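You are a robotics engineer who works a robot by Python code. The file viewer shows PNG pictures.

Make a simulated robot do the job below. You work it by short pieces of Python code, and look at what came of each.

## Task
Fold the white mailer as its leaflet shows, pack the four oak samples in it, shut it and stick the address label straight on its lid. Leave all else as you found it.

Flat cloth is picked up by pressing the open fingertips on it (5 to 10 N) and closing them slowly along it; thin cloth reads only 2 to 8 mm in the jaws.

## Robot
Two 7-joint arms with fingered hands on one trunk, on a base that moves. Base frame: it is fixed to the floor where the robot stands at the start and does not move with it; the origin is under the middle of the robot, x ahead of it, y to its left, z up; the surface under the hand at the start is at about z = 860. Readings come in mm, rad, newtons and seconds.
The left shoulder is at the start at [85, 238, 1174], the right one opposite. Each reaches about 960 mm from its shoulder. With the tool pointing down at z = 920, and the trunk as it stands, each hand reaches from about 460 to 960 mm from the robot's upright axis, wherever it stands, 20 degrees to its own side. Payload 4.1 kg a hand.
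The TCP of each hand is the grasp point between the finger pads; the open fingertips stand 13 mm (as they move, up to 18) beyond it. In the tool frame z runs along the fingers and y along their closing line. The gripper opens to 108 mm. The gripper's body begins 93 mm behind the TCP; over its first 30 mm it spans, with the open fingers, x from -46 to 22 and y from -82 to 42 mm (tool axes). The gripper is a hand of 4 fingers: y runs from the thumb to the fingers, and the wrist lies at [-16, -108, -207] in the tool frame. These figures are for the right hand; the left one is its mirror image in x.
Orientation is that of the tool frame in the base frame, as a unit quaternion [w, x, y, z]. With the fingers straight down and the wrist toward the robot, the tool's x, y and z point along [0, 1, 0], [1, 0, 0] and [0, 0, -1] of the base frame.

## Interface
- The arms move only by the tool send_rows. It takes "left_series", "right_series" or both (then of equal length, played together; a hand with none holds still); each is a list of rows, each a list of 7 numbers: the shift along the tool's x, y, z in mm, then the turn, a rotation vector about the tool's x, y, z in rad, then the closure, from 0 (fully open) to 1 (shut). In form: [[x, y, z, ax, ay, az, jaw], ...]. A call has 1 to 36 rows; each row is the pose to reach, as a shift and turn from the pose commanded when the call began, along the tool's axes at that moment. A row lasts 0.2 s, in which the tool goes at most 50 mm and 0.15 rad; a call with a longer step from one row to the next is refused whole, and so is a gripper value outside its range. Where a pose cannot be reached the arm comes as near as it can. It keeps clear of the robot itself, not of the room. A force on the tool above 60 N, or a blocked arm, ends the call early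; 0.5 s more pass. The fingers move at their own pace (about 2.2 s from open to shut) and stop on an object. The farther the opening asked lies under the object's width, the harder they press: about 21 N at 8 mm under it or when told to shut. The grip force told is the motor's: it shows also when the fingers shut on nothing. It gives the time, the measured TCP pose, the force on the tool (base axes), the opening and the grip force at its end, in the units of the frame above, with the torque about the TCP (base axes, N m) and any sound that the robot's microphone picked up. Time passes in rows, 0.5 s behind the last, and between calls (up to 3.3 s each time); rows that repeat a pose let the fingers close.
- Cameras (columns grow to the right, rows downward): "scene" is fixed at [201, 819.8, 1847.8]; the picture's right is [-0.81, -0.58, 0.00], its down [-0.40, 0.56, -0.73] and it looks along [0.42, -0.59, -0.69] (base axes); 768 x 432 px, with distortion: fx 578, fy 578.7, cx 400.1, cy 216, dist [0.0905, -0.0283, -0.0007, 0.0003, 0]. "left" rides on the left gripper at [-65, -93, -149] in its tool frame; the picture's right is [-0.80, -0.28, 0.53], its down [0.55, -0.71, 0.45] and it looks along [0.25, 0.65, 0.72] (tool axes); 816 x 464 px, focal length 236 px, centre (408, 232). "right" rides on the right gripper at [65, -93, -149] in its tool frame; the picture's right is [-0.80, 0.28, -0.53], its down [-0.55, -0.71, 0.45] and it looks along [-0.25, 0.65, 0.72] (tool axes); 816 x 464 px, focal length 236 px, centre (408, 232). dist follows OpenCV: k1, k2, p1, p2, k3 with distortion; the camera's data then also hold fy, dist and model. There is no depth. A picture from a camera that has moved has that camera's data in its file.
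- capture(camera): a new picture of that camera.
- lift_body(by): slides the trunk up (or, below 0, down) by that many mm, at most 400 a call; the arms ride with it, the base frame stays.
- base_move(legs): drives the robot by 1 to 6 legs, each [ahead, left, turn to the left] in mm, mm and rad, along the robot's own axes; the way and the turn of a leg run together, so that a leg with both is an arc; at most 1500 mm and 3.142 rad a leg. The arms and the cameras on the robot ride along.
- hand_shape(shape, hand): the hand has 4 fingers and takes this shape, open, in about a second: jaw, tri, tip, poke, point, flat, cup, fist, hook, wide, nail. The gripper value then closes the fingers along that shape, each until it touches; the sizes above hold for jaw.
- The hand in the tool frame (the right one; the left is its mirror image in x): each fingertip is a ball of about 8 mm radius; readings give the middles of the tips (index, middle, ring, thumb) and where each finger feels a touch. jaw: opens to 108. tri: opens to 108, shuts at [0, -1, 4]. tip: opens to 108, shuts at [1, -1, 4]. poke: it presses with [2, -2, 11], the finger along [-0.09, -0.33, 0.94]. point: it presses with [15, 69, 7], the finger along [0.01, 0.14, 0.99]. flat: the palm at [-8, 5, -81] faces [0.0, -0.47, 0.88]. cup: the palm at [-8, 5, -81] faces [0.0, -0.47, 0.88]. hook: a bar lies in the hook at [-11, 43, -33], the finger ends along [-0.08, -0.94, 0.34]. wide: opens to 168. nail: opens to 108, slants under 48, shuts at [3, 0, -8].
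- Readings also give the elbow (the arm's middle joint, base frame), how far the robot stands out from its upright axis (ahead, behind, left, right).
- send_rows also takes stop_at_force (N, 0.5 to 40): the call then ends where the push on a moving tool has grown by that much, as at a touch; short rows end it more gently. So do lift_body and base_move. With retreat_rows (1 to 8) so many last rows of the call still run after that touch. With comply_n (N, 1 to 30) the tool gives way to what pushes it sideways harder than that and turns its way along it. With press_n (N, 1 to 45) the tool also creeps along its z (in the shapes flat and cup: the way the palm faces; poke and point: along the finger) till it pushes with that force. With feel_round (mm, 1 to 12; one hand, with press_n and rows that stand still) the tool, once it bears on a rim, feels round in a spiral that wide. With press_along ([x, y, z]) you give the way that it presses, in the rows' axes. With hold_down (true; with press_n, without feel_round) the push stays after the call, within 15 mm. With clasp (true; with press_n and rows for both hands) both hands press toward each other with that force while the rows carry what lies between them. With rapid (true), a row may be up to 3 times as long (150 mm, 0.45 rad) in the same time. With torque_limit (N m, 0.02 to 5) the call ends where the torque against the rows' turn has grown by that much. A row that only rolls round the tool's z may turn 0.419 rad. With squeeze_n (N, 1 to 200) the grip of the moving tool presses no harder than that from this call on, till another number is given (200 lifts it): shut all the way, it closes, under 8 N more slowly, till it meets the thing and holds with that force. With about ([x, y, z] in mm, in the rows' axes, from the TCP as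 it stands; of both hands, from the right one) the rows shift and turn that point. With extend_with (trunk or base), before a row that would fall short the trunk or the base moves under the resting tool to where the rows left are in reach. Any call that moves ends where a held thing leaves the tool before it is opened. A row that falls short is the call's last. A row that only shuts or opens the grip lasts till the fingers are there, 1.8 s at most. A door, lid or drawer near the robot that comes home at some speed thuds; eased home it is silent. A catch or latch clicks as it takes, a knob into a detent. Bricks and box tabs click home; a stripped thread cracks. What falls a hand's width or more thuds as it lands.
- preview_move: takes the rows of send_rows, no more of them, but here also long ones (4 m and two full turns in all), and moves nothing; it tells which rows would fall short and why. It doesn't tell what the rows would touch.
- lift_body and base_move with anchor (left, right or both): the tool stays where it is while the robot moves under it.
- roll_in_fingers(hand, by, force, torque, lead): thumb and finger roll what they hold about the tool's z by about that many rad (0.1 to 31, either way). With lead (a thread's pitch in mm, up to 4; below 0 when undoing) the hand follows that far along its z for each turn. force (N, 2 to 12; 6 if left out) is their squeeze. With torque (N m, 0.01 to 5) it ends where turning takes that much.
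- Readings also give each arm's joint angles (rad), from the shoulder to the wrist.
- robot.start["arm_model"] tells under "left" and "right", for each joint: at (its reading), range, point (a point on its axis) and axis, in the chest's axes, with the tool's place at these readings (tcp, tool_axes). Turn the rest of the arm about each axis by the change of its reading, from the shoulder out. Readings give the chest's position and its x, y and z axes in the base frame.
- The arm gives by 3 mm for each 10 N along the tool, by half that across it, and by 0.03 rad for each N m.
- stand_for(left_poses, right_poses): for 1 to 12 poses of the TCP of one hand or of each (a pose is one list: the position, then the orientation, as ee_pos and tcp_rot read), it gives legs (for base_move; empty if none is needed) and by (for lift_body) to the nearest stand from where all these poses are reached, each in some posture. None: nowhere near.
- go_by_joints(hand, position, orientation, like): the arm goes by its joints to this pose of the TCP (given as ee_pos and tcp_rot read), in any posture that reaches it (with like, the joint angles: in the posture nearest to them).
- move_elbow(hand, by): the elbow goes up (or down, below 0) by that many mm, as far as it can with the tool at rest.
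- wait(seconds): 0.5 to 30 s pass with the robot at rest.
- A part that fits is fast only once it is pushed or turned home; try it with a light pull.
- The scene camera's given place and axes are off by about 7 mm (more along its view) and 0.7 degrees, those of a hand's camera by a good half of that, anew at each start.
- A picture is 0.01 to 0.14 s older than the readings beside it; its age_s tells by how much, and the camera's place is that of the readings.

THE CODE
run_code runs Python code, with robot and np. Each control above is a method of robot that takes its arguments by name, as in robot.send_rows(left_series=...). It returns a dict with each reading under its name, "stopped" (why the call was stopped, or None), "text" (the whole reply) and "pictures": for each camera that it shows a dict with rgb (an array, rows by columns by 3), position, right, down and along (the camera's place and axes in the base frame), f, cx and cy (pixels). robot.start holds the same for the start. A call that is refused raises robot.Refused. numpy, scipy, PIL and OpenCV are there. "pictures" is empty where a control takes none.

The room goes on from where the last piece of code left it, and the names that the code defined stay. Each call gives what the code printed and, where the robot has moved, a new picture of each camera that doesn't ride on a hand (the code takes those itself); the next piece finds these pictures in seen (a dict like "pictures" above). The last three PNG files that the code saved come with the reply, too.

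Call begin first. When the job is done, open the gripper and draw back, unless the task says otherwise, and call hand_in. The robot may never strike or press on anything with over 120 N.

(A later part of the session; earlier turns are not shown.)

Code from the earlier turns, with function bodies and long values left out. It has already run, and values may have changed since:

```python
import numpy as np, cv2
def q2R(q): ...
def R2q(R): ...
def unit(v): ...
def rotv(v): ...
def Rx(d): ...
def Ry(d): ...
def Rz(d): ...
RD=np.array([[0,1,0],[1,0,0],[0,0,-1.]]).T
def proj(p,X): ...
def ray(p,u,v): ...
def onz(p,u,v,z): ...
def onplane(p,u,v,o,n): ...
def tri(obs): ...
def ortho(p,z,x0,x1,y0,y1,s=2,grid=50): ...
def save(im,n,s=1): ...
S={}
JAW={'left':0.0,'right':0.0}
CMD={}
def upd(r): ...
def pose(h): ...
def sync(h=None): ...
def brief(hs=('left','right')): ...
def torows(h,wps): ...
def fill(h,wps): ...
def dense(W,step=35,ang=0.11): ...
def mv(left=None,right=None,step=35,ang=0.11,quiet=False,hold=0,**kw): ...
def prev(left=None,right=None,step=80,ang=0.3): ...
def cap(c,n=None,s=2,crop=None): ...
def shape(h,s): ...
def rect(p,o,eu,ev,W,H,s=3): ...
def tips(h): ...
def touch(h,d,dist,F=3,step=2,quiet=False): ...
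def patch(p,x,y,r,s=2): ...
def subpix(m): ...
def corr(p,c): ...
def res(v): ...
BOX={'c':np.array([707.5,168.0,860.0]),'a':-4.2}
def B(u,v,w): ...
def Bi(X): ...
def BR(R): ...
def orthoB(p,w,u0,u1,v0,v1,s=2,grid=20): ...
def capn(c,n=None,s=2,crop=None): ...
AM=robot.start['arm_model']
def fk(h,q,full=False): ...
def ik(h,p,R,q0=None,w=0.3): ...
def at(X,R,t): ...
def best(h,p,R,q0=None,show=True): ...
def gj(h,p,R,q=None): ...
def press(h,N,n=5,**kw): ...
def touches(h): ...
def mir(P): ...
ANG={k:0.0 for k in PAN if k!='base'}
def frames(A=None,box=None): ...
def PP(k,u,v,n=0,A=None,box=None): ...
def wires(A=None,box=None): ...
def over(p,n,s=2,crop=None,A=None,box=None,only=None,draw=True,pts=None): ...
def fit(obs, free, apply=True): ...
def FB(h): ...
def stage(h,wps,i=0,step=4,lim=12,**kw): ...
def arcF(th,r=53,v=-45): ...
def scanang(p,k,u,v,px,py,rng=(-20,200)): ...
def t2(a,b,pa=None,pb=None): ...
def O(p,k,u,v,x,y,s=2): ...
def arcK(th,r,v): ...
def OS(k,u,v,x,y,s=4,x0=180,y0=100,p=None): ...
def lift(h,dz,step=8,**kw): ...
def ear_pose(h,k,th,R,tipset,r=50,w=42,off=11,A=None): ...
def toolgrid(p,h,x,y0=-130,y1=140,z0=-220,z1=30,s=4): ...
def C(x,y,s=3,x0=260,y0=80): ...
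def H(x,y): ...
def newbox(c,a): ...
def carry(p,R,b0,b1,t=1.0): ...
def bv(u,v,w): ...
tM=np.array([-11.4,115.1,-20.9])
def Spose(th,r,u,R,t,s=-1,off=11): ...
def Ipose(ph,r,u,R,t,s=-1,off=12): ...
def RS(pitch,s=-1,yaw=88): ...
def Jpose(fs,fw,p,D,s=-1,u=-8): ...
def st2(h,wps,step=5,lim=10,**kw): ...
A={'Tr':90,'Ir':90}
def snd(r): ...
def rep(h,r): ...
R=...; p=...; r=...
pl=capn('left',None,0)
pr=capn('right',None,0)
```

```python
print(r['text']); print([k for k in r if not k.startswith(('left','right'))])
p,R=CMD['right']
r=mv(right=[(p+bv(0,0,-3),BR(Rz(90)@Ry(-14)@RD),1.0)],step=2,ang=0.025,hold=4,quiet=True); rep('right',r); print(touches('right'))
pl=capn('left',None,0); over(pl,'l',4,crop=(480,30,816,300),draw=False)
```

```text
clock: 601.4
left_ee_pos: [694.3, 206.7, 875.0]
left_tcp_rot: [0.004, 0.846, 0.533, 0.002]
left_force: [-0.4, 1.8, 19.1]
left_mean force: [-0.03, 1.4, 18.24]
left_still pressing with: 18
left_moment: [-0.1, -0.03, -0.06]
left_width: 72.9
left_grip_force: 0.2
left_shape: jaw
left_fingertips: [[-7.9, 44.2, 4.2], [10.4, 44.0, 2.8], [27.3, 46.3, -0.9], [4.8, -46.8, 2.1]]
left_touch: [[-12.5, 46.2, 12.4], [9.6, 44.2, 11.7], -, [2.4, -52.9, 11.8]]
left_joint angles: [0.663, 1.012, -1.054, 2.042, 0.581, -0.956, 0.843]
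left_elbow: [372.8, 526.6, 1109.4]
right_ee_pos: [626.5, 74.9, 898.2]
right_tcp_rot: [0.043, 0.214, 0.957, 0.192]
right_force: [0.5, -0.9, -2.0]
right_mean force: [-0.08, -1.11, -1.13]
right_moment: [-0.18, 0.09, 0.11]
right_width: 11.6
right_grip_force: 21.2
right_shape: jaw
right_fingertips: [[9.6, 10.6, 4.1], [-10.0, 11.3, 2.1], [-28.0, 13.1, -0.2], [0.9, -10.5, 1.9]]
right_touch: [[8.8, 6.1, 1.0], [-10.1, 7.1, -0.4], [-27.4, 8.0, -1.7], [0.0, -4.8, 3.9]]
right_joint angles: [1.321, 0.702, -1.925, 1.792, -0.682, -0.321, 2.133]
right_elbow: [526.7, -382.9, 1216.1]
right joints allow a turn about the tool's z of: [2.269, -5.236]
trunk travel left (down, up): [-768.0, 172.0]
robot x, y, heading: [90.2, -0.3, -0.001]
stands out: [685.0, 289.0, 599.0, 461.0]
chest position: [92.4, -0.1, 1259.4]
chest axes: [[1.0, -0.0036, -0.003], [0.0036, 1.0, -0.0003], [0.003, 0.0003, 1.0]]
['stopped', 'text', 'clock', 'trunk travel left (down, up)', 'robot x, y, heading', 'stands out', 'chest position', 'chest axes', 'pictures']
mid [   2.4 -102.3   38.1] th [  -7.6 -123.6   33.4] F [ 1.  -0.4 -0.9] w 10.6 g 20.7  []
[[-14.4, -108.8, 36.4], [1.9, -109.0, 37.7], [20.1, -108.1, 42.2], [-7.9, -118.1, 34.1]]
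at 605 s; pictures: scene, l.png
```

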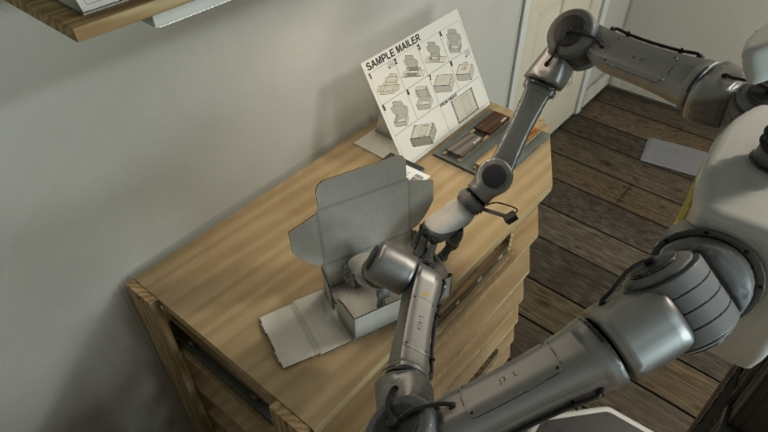

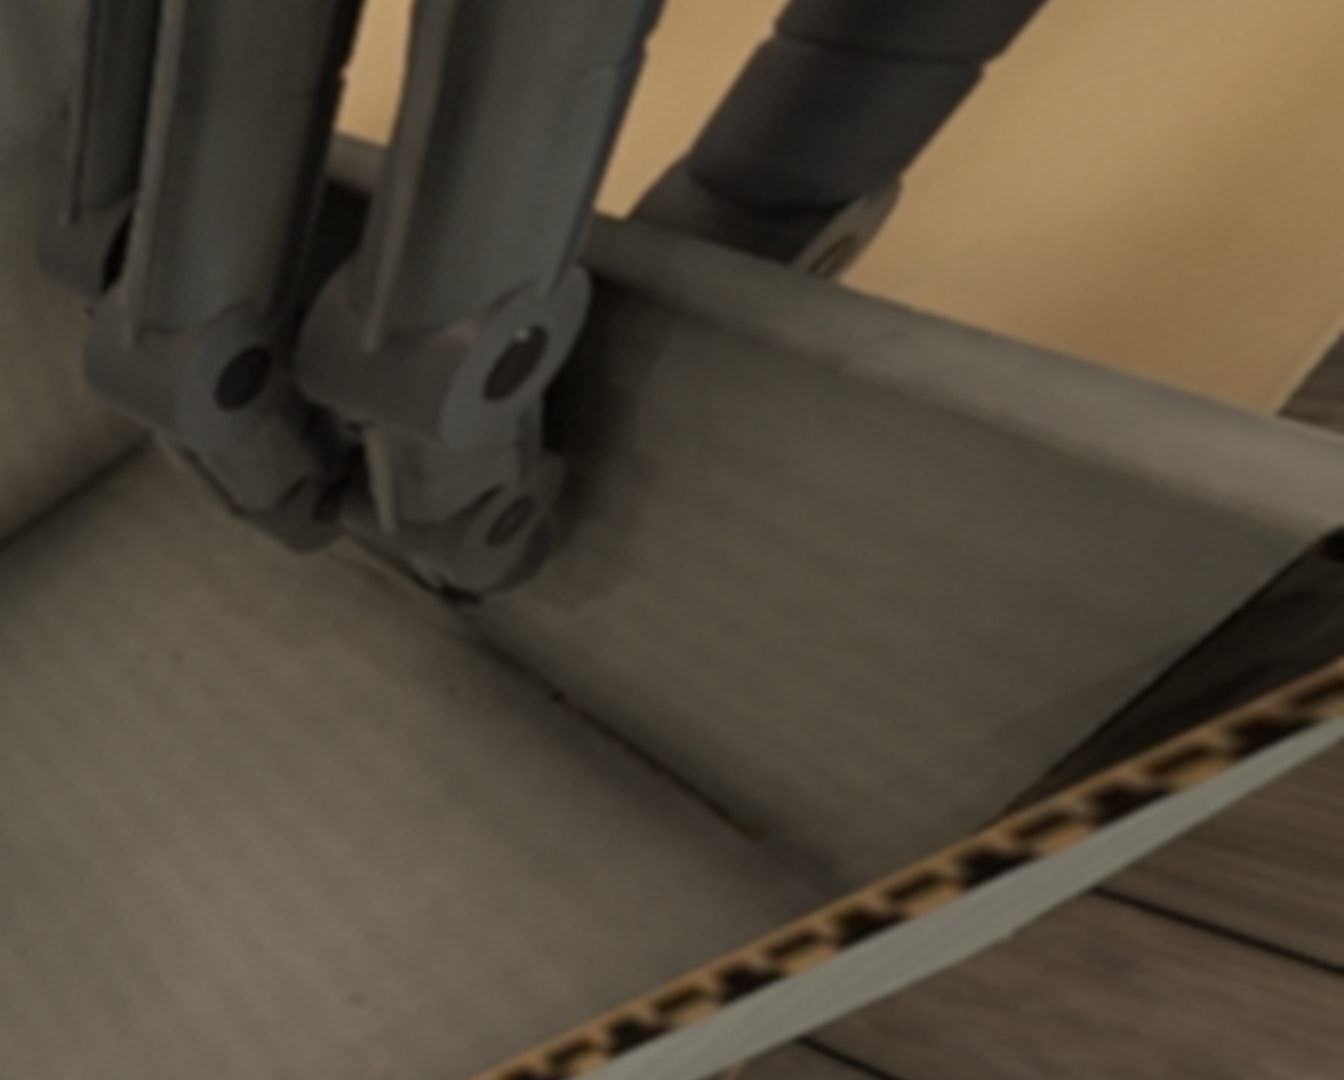

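```python
SND=[]
_upd0=upd
def upd(r):
    for l in r['text'].split('\n'):
        ll=l.lower()
        if any(w in ll for w in ('sound','click','thud','heard','crack','snap','microphone')): SND.append((r.get('clock'),l)); print('  SOUND:',l)
    return _upd0(r)
print(mv.__globals__ is globals())
p,R=CMD['right']
r=mv(right=[(p+bv(0,0,-4),BR(Rz(90)@Ry(-4)@RD),1.0)],step=2,ang=0.025,hold=4,quiet=True); rep('right',r); print(touches('right'))
r=press('right',9,6,quiet=True); rep('right',r); print(touches('right'))
pl=capn('left',None,0); over(pl,'l',4,crop=(480,30,816,300),draw=False)
```

```text
True
  SOUND: heard: click, click
mid [   2.  -102.6   36.2] th [  -8.6 -123.    34.9] F [1.1 2.2 5.7] w 10.0 g 20.9  ['heard: click, click']
[[-17.1, -107.8, 34.8], [2.3, -107.8, 36.2], [18.6, -107.6, 39.6], [-9.0, -117.4, 34.8]]
mid [   1.  -102.6   36.2] th [  -8.3 -123.1   34.5] F [1.2 3.4 8.6] w 10.0 g 20.8  []
[[-16.6, -108.1, 34.3], [1.5, -107.7, 37.1], [19.9, -108.4, 39.4], [-8.3, -118.1, 35.0]]
at 609 s; pictures: scene, l.png
```

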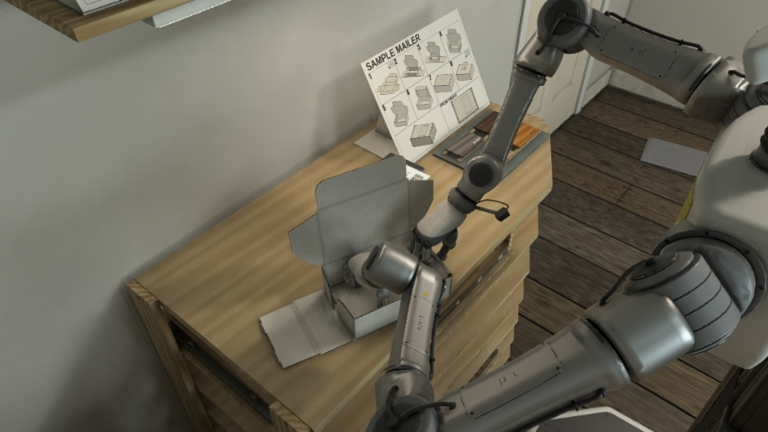

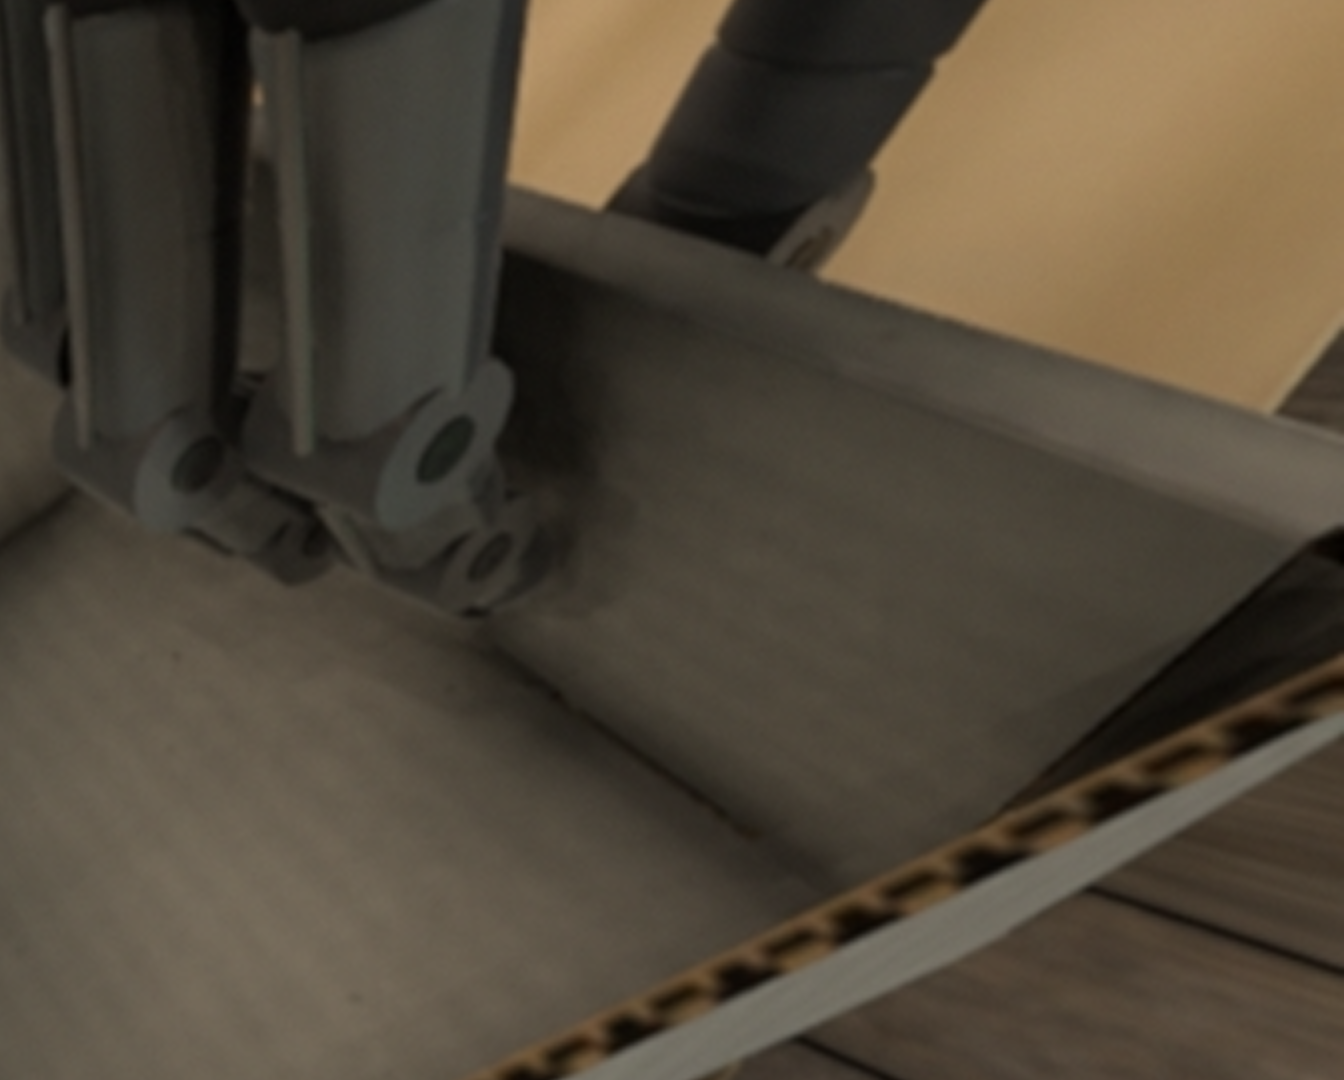

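```python
ANG.update({'Sr':90,'Tr':90,'Ir':90,'EFr':90,'EKr':90})
r=lift('right',3,step=2); rep('right',r)
r=lift('left',10,step=5); sync('left')
p,R=pose('left')
r=mv(left=[(p+bv(-8,0,110),R),(np.array([560,360,1040.]),Rz(-20)@RD)],step=25)
pl=capn('left',None,0); over(pl,'l',2)
print(S['left_elbow'])
```

```text
mid [   0.9 -102.5   36.4] th [  -8.4 -123.    34.8] F [-0.7  0.7  4.5] w 10.4 g 20.9  []
left p [ 559.7  358.5 1039.5] F [-0.2, 0.5, 1.0] M [0.03, -0.01, -0.01] w 74.0 g 0.0 cmd-err [0.3 1.5 0.5] 0.004
  | right_touch: [[8.8, 4.2, 3.8], [-9.5, 4.9, 1.6], [-26.6, 5.3, -2.3], [1.1, -5.1, 2.0]] / left joints allow a turn about the tool's z of: [3.84, 0.0]
(p, R, b0, b1, t=1.0)
[202.7, 608.2, 1354.8]
at 615 s; pictures: scene, l.png
```

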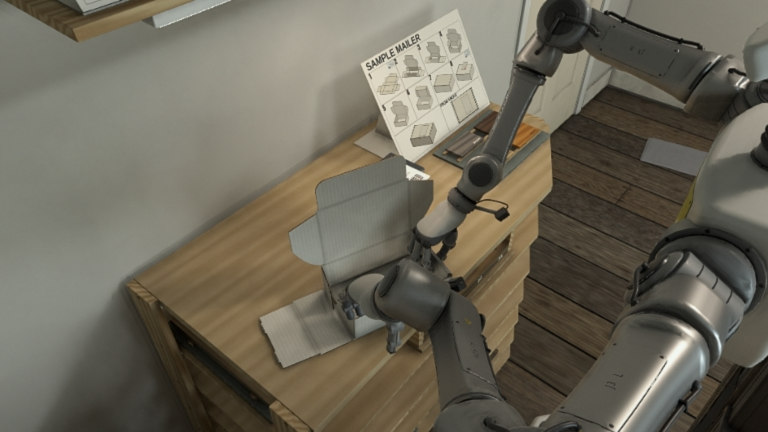

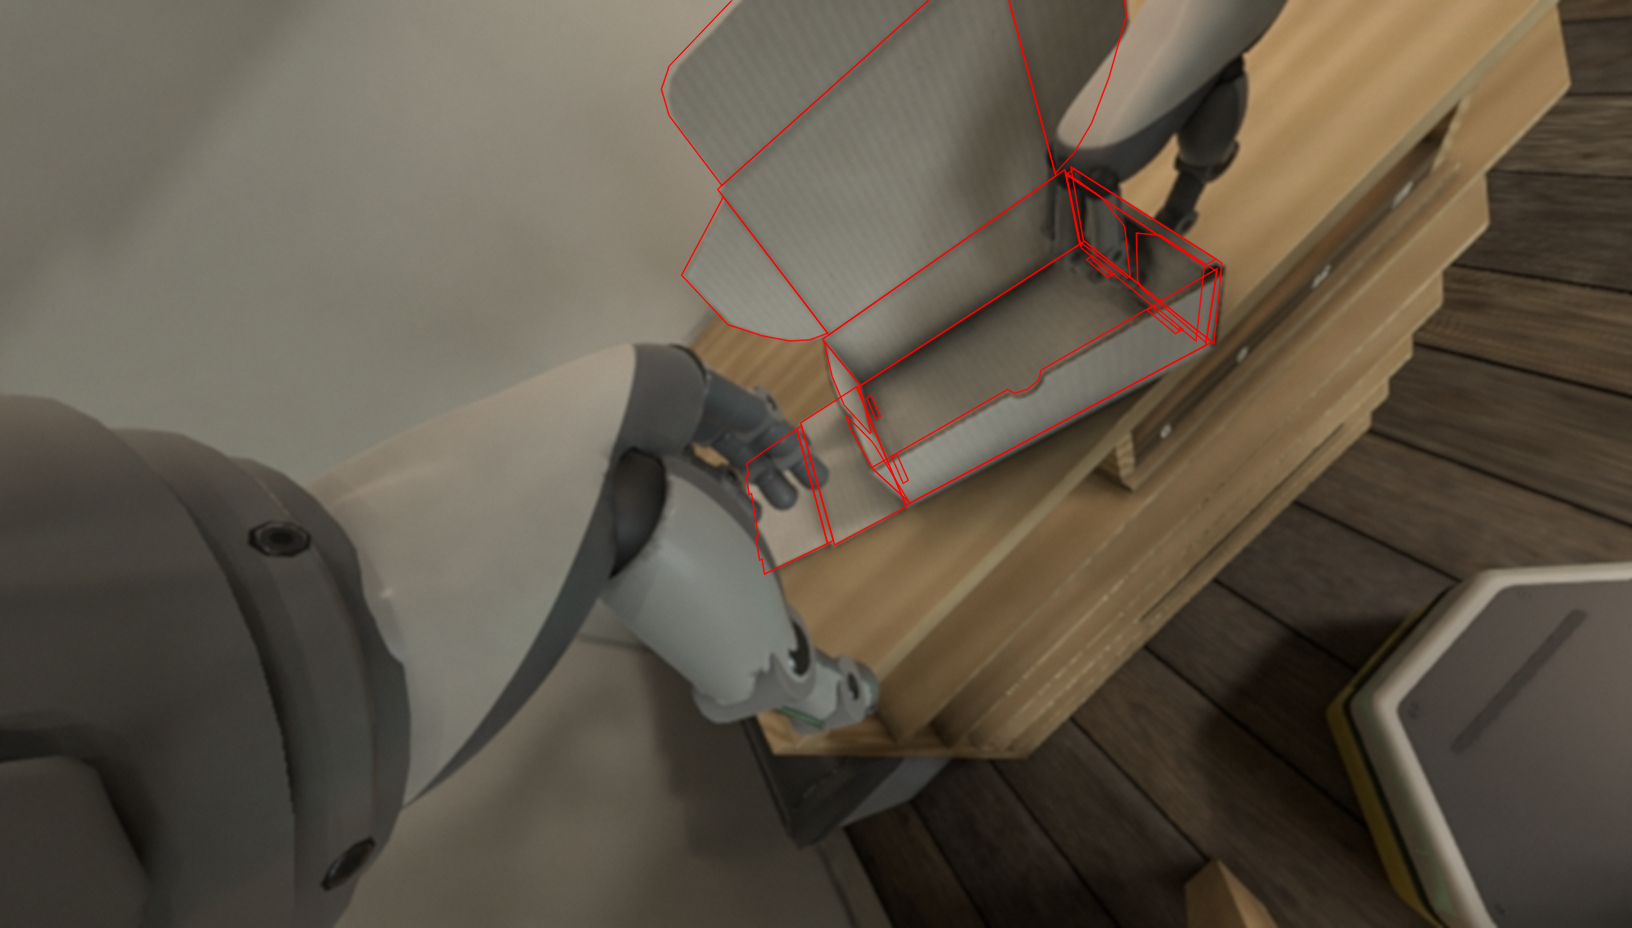

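```python
print(S['left_joint angles'], AM['left']['range'])
b0=dict(BOX); b1=newbox((665,85),15)
tML=tM*np.array([-1,1,1])
BOX.update(b1)
RFL=RS(-34,s=1)
for X in [(-62,295,-16),(-62,232,-16),(0,125,120)]:
    p,R=at(B(*X),RFL,tML); best('left',p,R); print('  cam',np.round(p+R@np.array([-65,-93,-149])))
BOX.update(b0)
r=lift('right',3,step=2); rep('right',r)
p,R=CMD['right']
Wc=[carry(p+[0,0,0.5],R,b0,b1,t) for t in (0.25,0.5,0.75,1.0)]
r=prev(right=Wc)
if 'every row' in r['text']:
    r=mv(right=Wc,step=8,ang=0.04); rep('right',r)
    BOX.update(b1)
pl=capn('left',None,0); over(pl,'l',2)
```

```text
[0.431, 1.834, -0.791, 2.51, 0.855, -0.665, 0.962] [[-1.15192, 2.96706], [-0.40143, 2.56563], [-2.56563, 2.56563], [0.03491, 2.51327], [-2.86234, 2.86234], [-2.00713, 2.00713], [-3.00197, 3.00197]]
left [-0.11  0.84  0.06  1.41  2.12 -1.42 -1.7 ] err 0.0 0.0 margin 0.59 j 6 elbow [ 151.  528. 1009.] wrist [449. 632. 873.]
  cam [384. 565. 834.]
left [-0.12  0.68  0.14  1.57  1.92 -1.41 -1.54] err 0.0 0.0 margin 0.59 j 6 elbow [146. 485. 968.] wrist [465. 571. 873.]
  cam [401. 504. 834.]
left [ 0.07  0.58  0.18  1.89  1.74 -1.41 -1.05] err 0.0 0.0 margin 0.6 j 6 elbow [215. 455. 950.] wrist [ 553.  484. 1009.]
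  cam [488. 417. 970.]
mid [   2.5 -101.9   36.9] th [  -8.1 -122.9   34.8] F [-0.4  0.5  2.2] w 10.2 g 20.4  []
every row is in reach
right fingertips at the last pose, as now bent (base frame): [[674.0, -20.0, 892.0], [693.0, -15.0, 893.0], [709.0, -10.0, 896.0], [687.0, -37.0, 891.0]]
right p [685.7 -25.5 896. ] F [-1.0, 1.0, 3.3] M [0.02, -0.03, -0.03] w 9.6 g 21.3 cmd-err [ 1.4 -0.2  4.6] 0.014
  | right_touch: [[10.0, 6.2, 4.5], [-9.0, 5.1, 2.3], [-26.0, 4.2, -1.1], [0.6, -4.2, 2.9]] / right joints allow a turn about the tool's z of: [4.014, -6.283]
mid [  90.  -166.5   34.1] th [  95.4 -187.9   33.3] F [-1.3  0.5  3.3] w 9.6 g 21.3  []
at 620 s; pictures: scene, l.png
```

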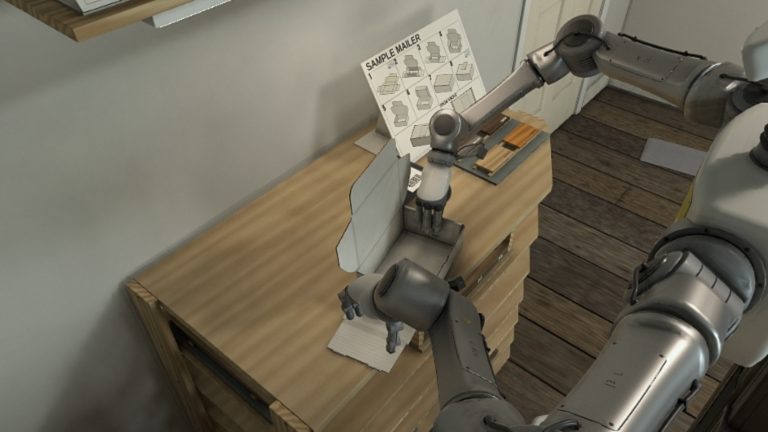

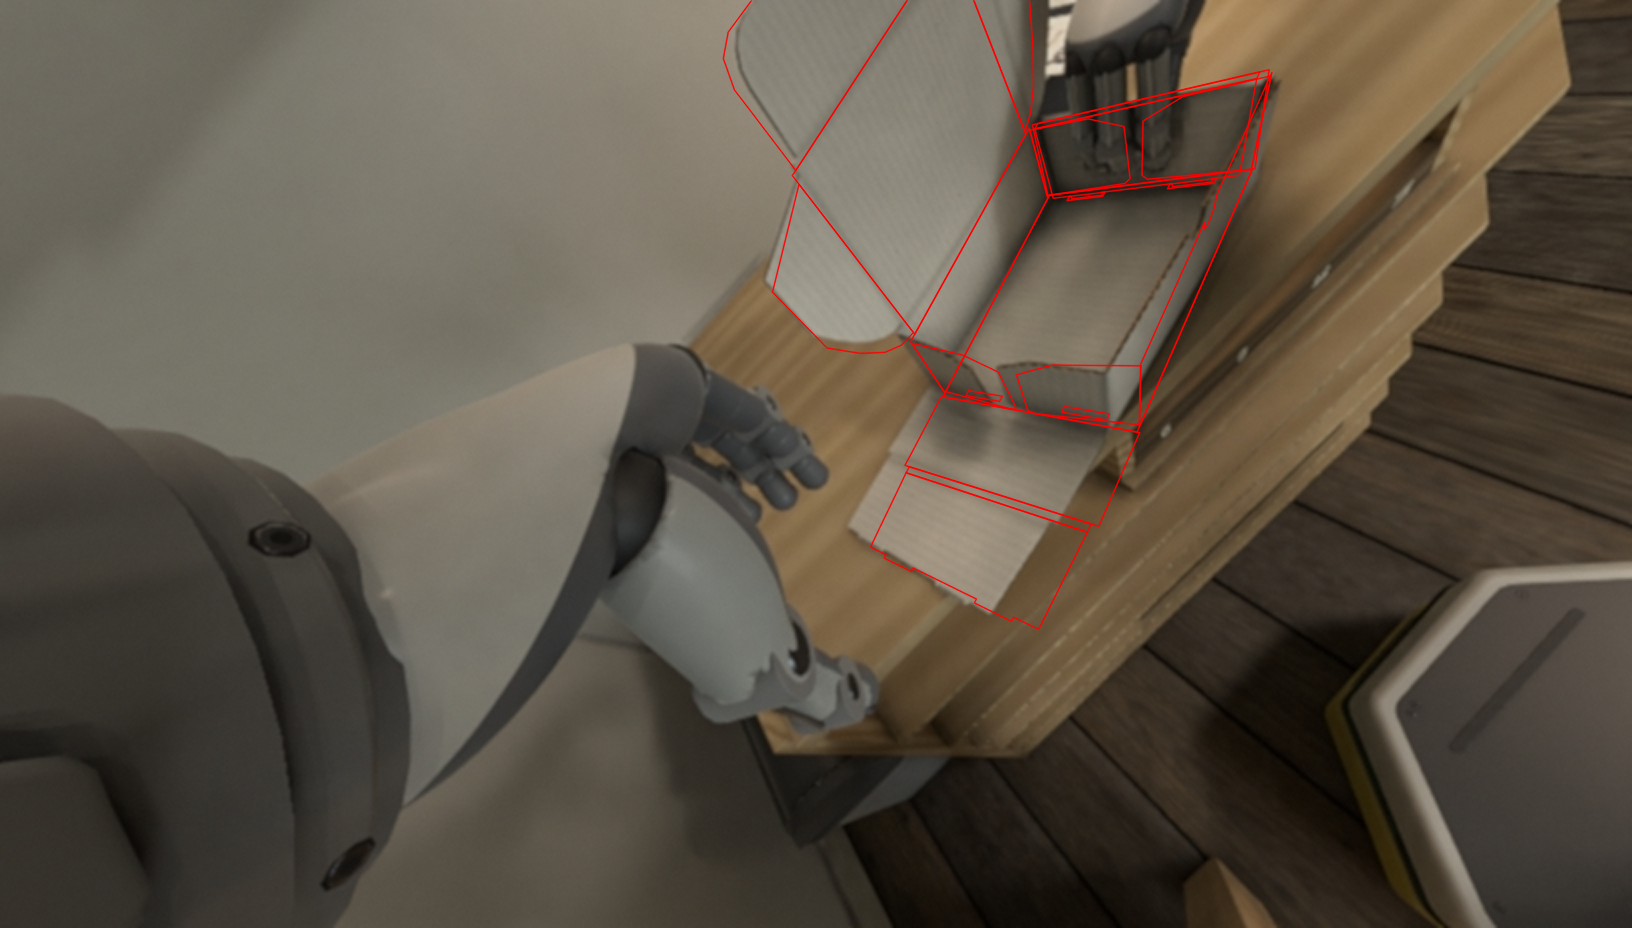

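```python
obs=[O(pl,'Il',68,262,849,526),O(pl,'Il',-68,262,993,614),O(pl,'F',-145,112,1108,373),O(pl,'Sr',-75.5,-186.5,1276,83),O(pl,'K',145,112,899,336),O(pl,'Sl',75.5,186.5,888,451)]
fit(obs,['x','y','a'])
r=lift('right',3,step=2); rep('right',r)
b0=dict(BOX); b1=newbox((661,85),15)
p,R=CMD['right']
r=mv(right=[carry(p,R,b0,b1,t) for t in (0.5,1.0)],step=5,ang=0.03,hold=2); rep('right',r)
BOX.update(b1)
pl=capn('left',None,0); over(pl,'l',2)
pr=capn('right',None,0); over(pr,'r',2)
```

```text
{'x': 668.8, 'y': 87.6, 'a': 9.9} res [-0.2  1.4 -0.8  1.5 -1.2 -0.6  0.1 -3.4 -0.1 -1.1  0.3  1. ]
mid [   4.5 -104.8   33.1] th [  -3.4 -125.4   32.3] F [1.5 1.3 4. ] w 9.7 g 21.0  []
right p [686.4 -28.2 895.5] F [-2.5, -0.3, 7.3] M [0.03, 0.02, -0.11] w 10.2 g 21.3 cmd-err [1.4 2.1 3.5] 0.019
  | right_touch: [[8.8, 7.5, 4.1], [-8.7, 4.2, 1.2], -, [0.1, -4.1, 1.6]] / right joints allow a turn about the tool's z of: [4.189, -6.283]
mid [   4.3 -106.1   33.6] th [  -2.  -125.6   33.9] F [-2.5  0.1  7.3] w 10.2 g 21.3  []
at 623 s; pictures: scene, l.png, r.png
```

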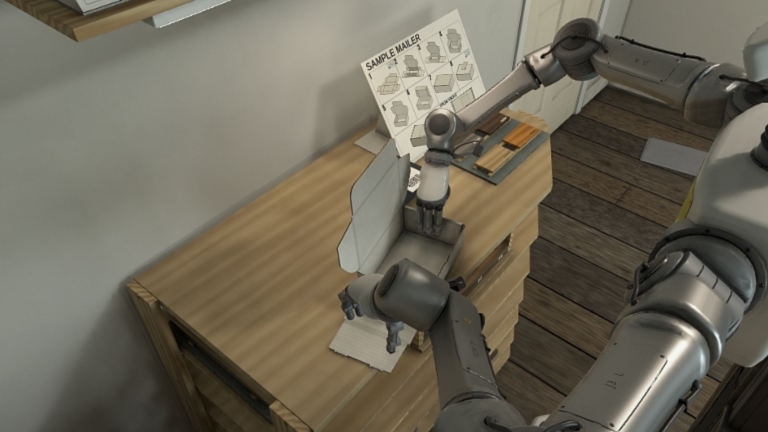

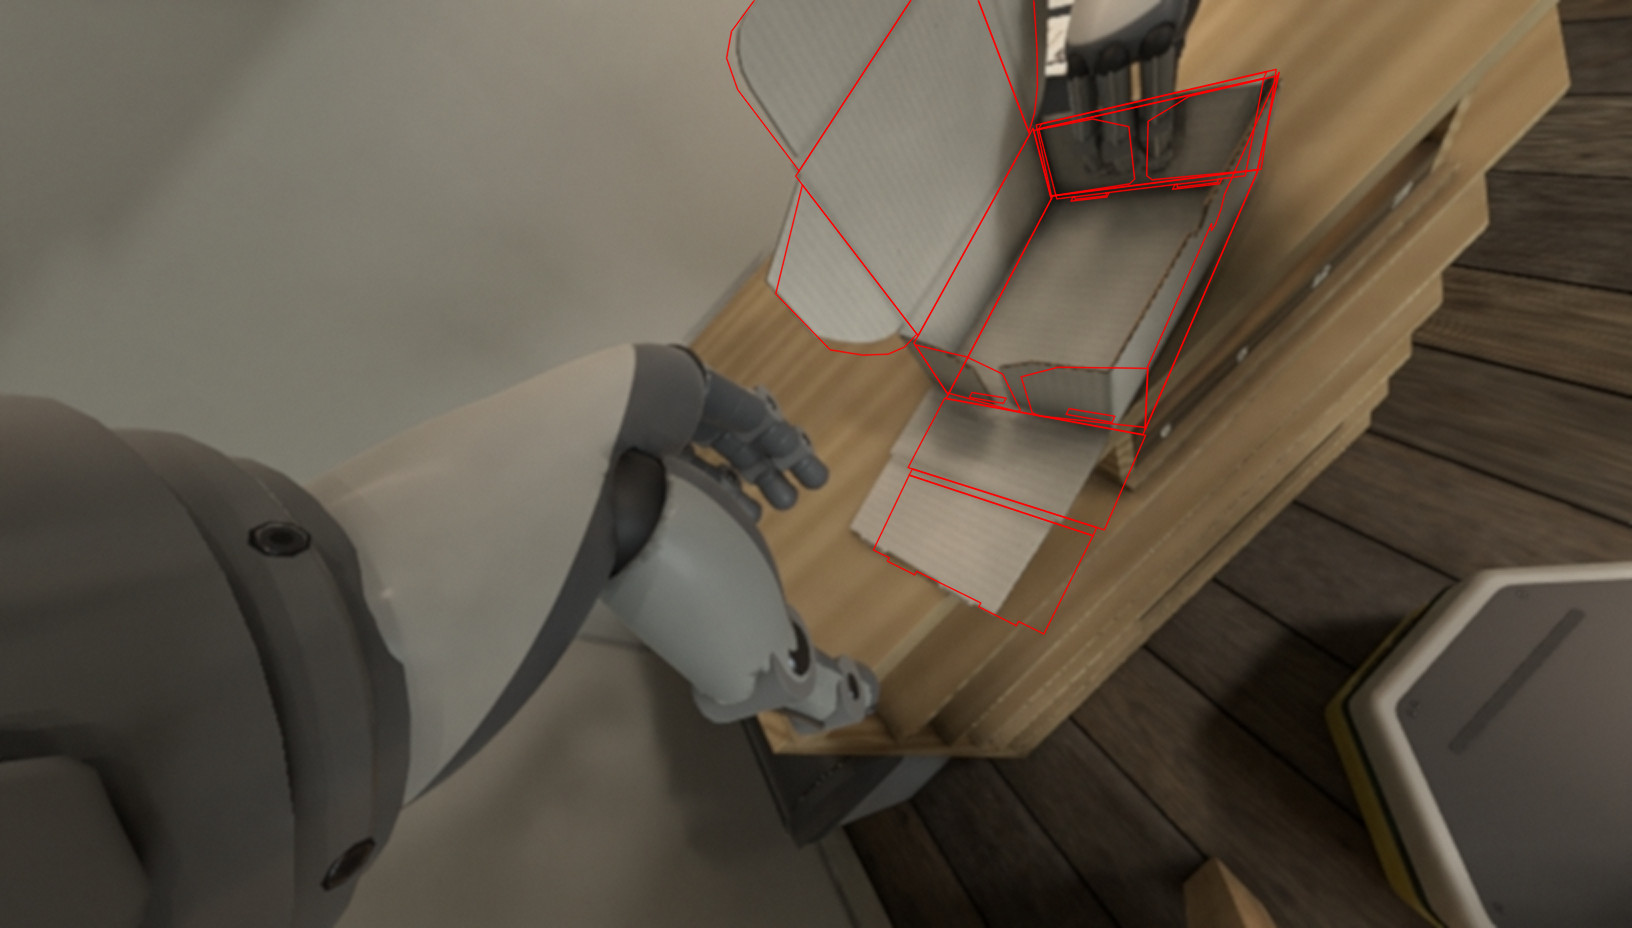

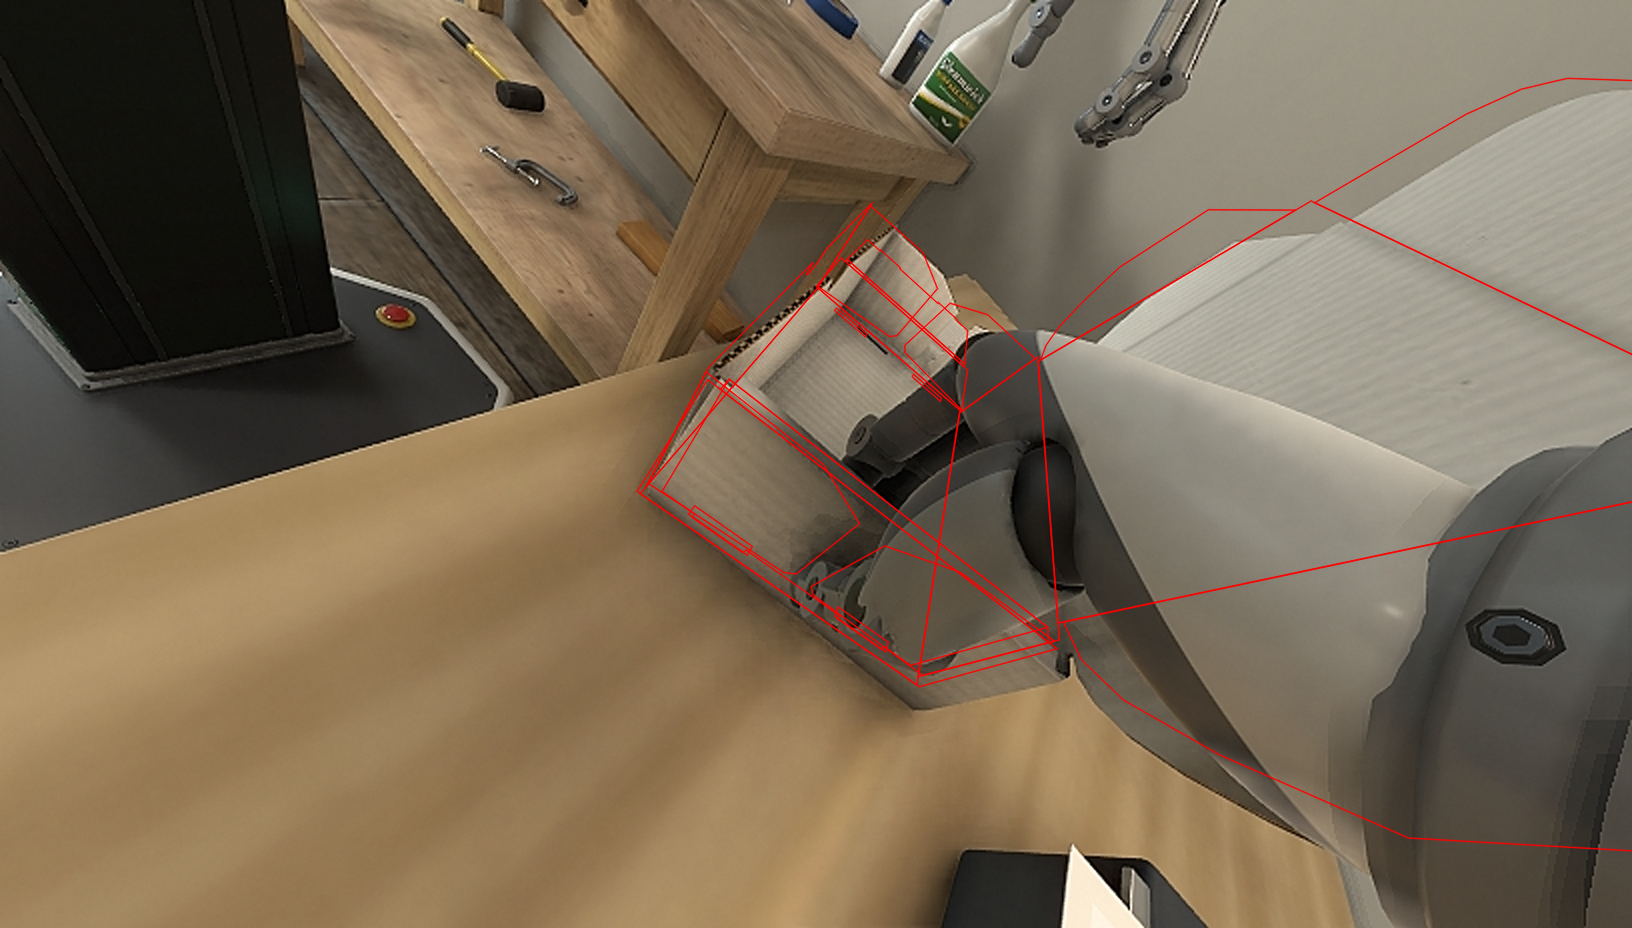

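```python
def rel(h,d,step=3,hold=2,R=None,**kw):
    p,R0=CMD[h]; return mv(**{h:[(p+np.array(d,float),R0 if R is None else R)]},step=step,hold=hold,quiet=True,**kw)
def lift(h,dz,step=8,**kw): return rel(h,[0,0,dz],step=step,hold=0,**kw)
BOX.update(b0)
for i in range(4):
    r=rel('right',[0,0,2.5]); print(S['right_mean force'] if 'right_mean force' in S else '', pose('right')[0])
    if S['right_mean force'][2]<0.3: break
pl=capn('left',None,0); over(pl,'l',2)
```

```text
[0.15, -0.26, 0.96] [686.9 -27.9 896. ]
[-0.04, -0.39, 0.07] [686.3 -27.6 896.1]
at 626 s; pictures: scene, l.png
```

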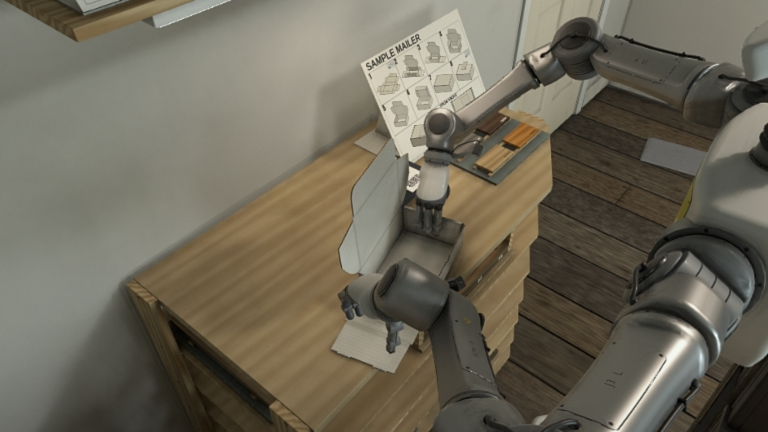

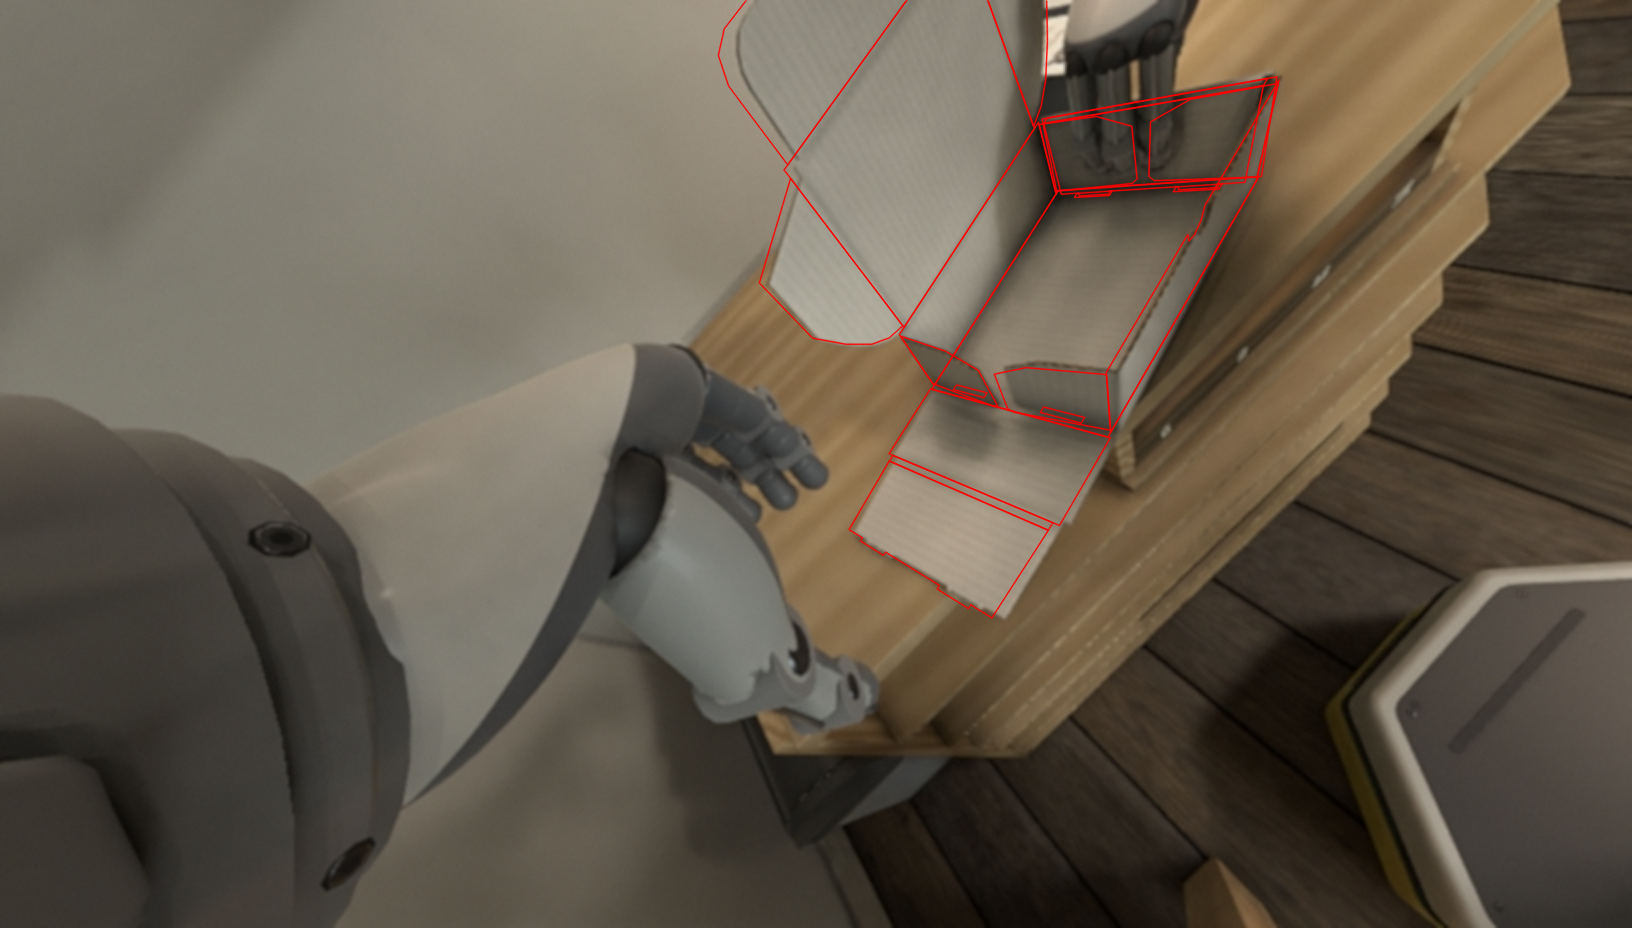

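```python
sync('right')
b0=newbox((667,88),11); b1=newbox((652,88),14.5)
p,R=CMD['right']
r=mv(right=[carry(p+[0,0,1.5],R,b0,b1,t) for t in (0.01,0.5,1.0)],step=5,ang=0.03,hold=2); rep('right',r)
BOX.update(b1)
r=mv(right=[(CMD['right'][0]+[0,0,-1.5],None,0.62)],hold=5,quiet=True); rep('right',r)
sync('right')
r=lift('right',75,step=15)
pl=capn('left',None,0); over(pl,'l',2)
pr=capn('right',None,0); over(pr,'r',2)
```

```text
right p [678.6 -26.5 896.8] F [0.8, 0.1, -0.4] M [-0.03, 0.01, -0.05] w 9.8 g 20.6 cmd-err [-0.3  0.3  0.8] 0.003
  | right_touch: [[8.6, 7.1, 4.6], [-8.1, 4.0, 2.8], [-26.8, 1.1, -1.0], [0.0, -4.0, 2.9]] / right joints allow a turn about the tool's z of: [4.189, -6.283]
mid [  -3.8 -102.7   34.9] th [  -8.9 -123.9   34. ] F [ 0.8 -0.  -0.4] w 9.8 g 20.6  []
  SOUND: heard: click, click
mid [  1.3 -87.5  34.2] th [   2.4 -145.7   31.2] F [-0.3 -0.1  0.4] w 39.6 g 0.0  ['heard: click, click']
at 631 s; pictures: scene, l.png, r.png
```

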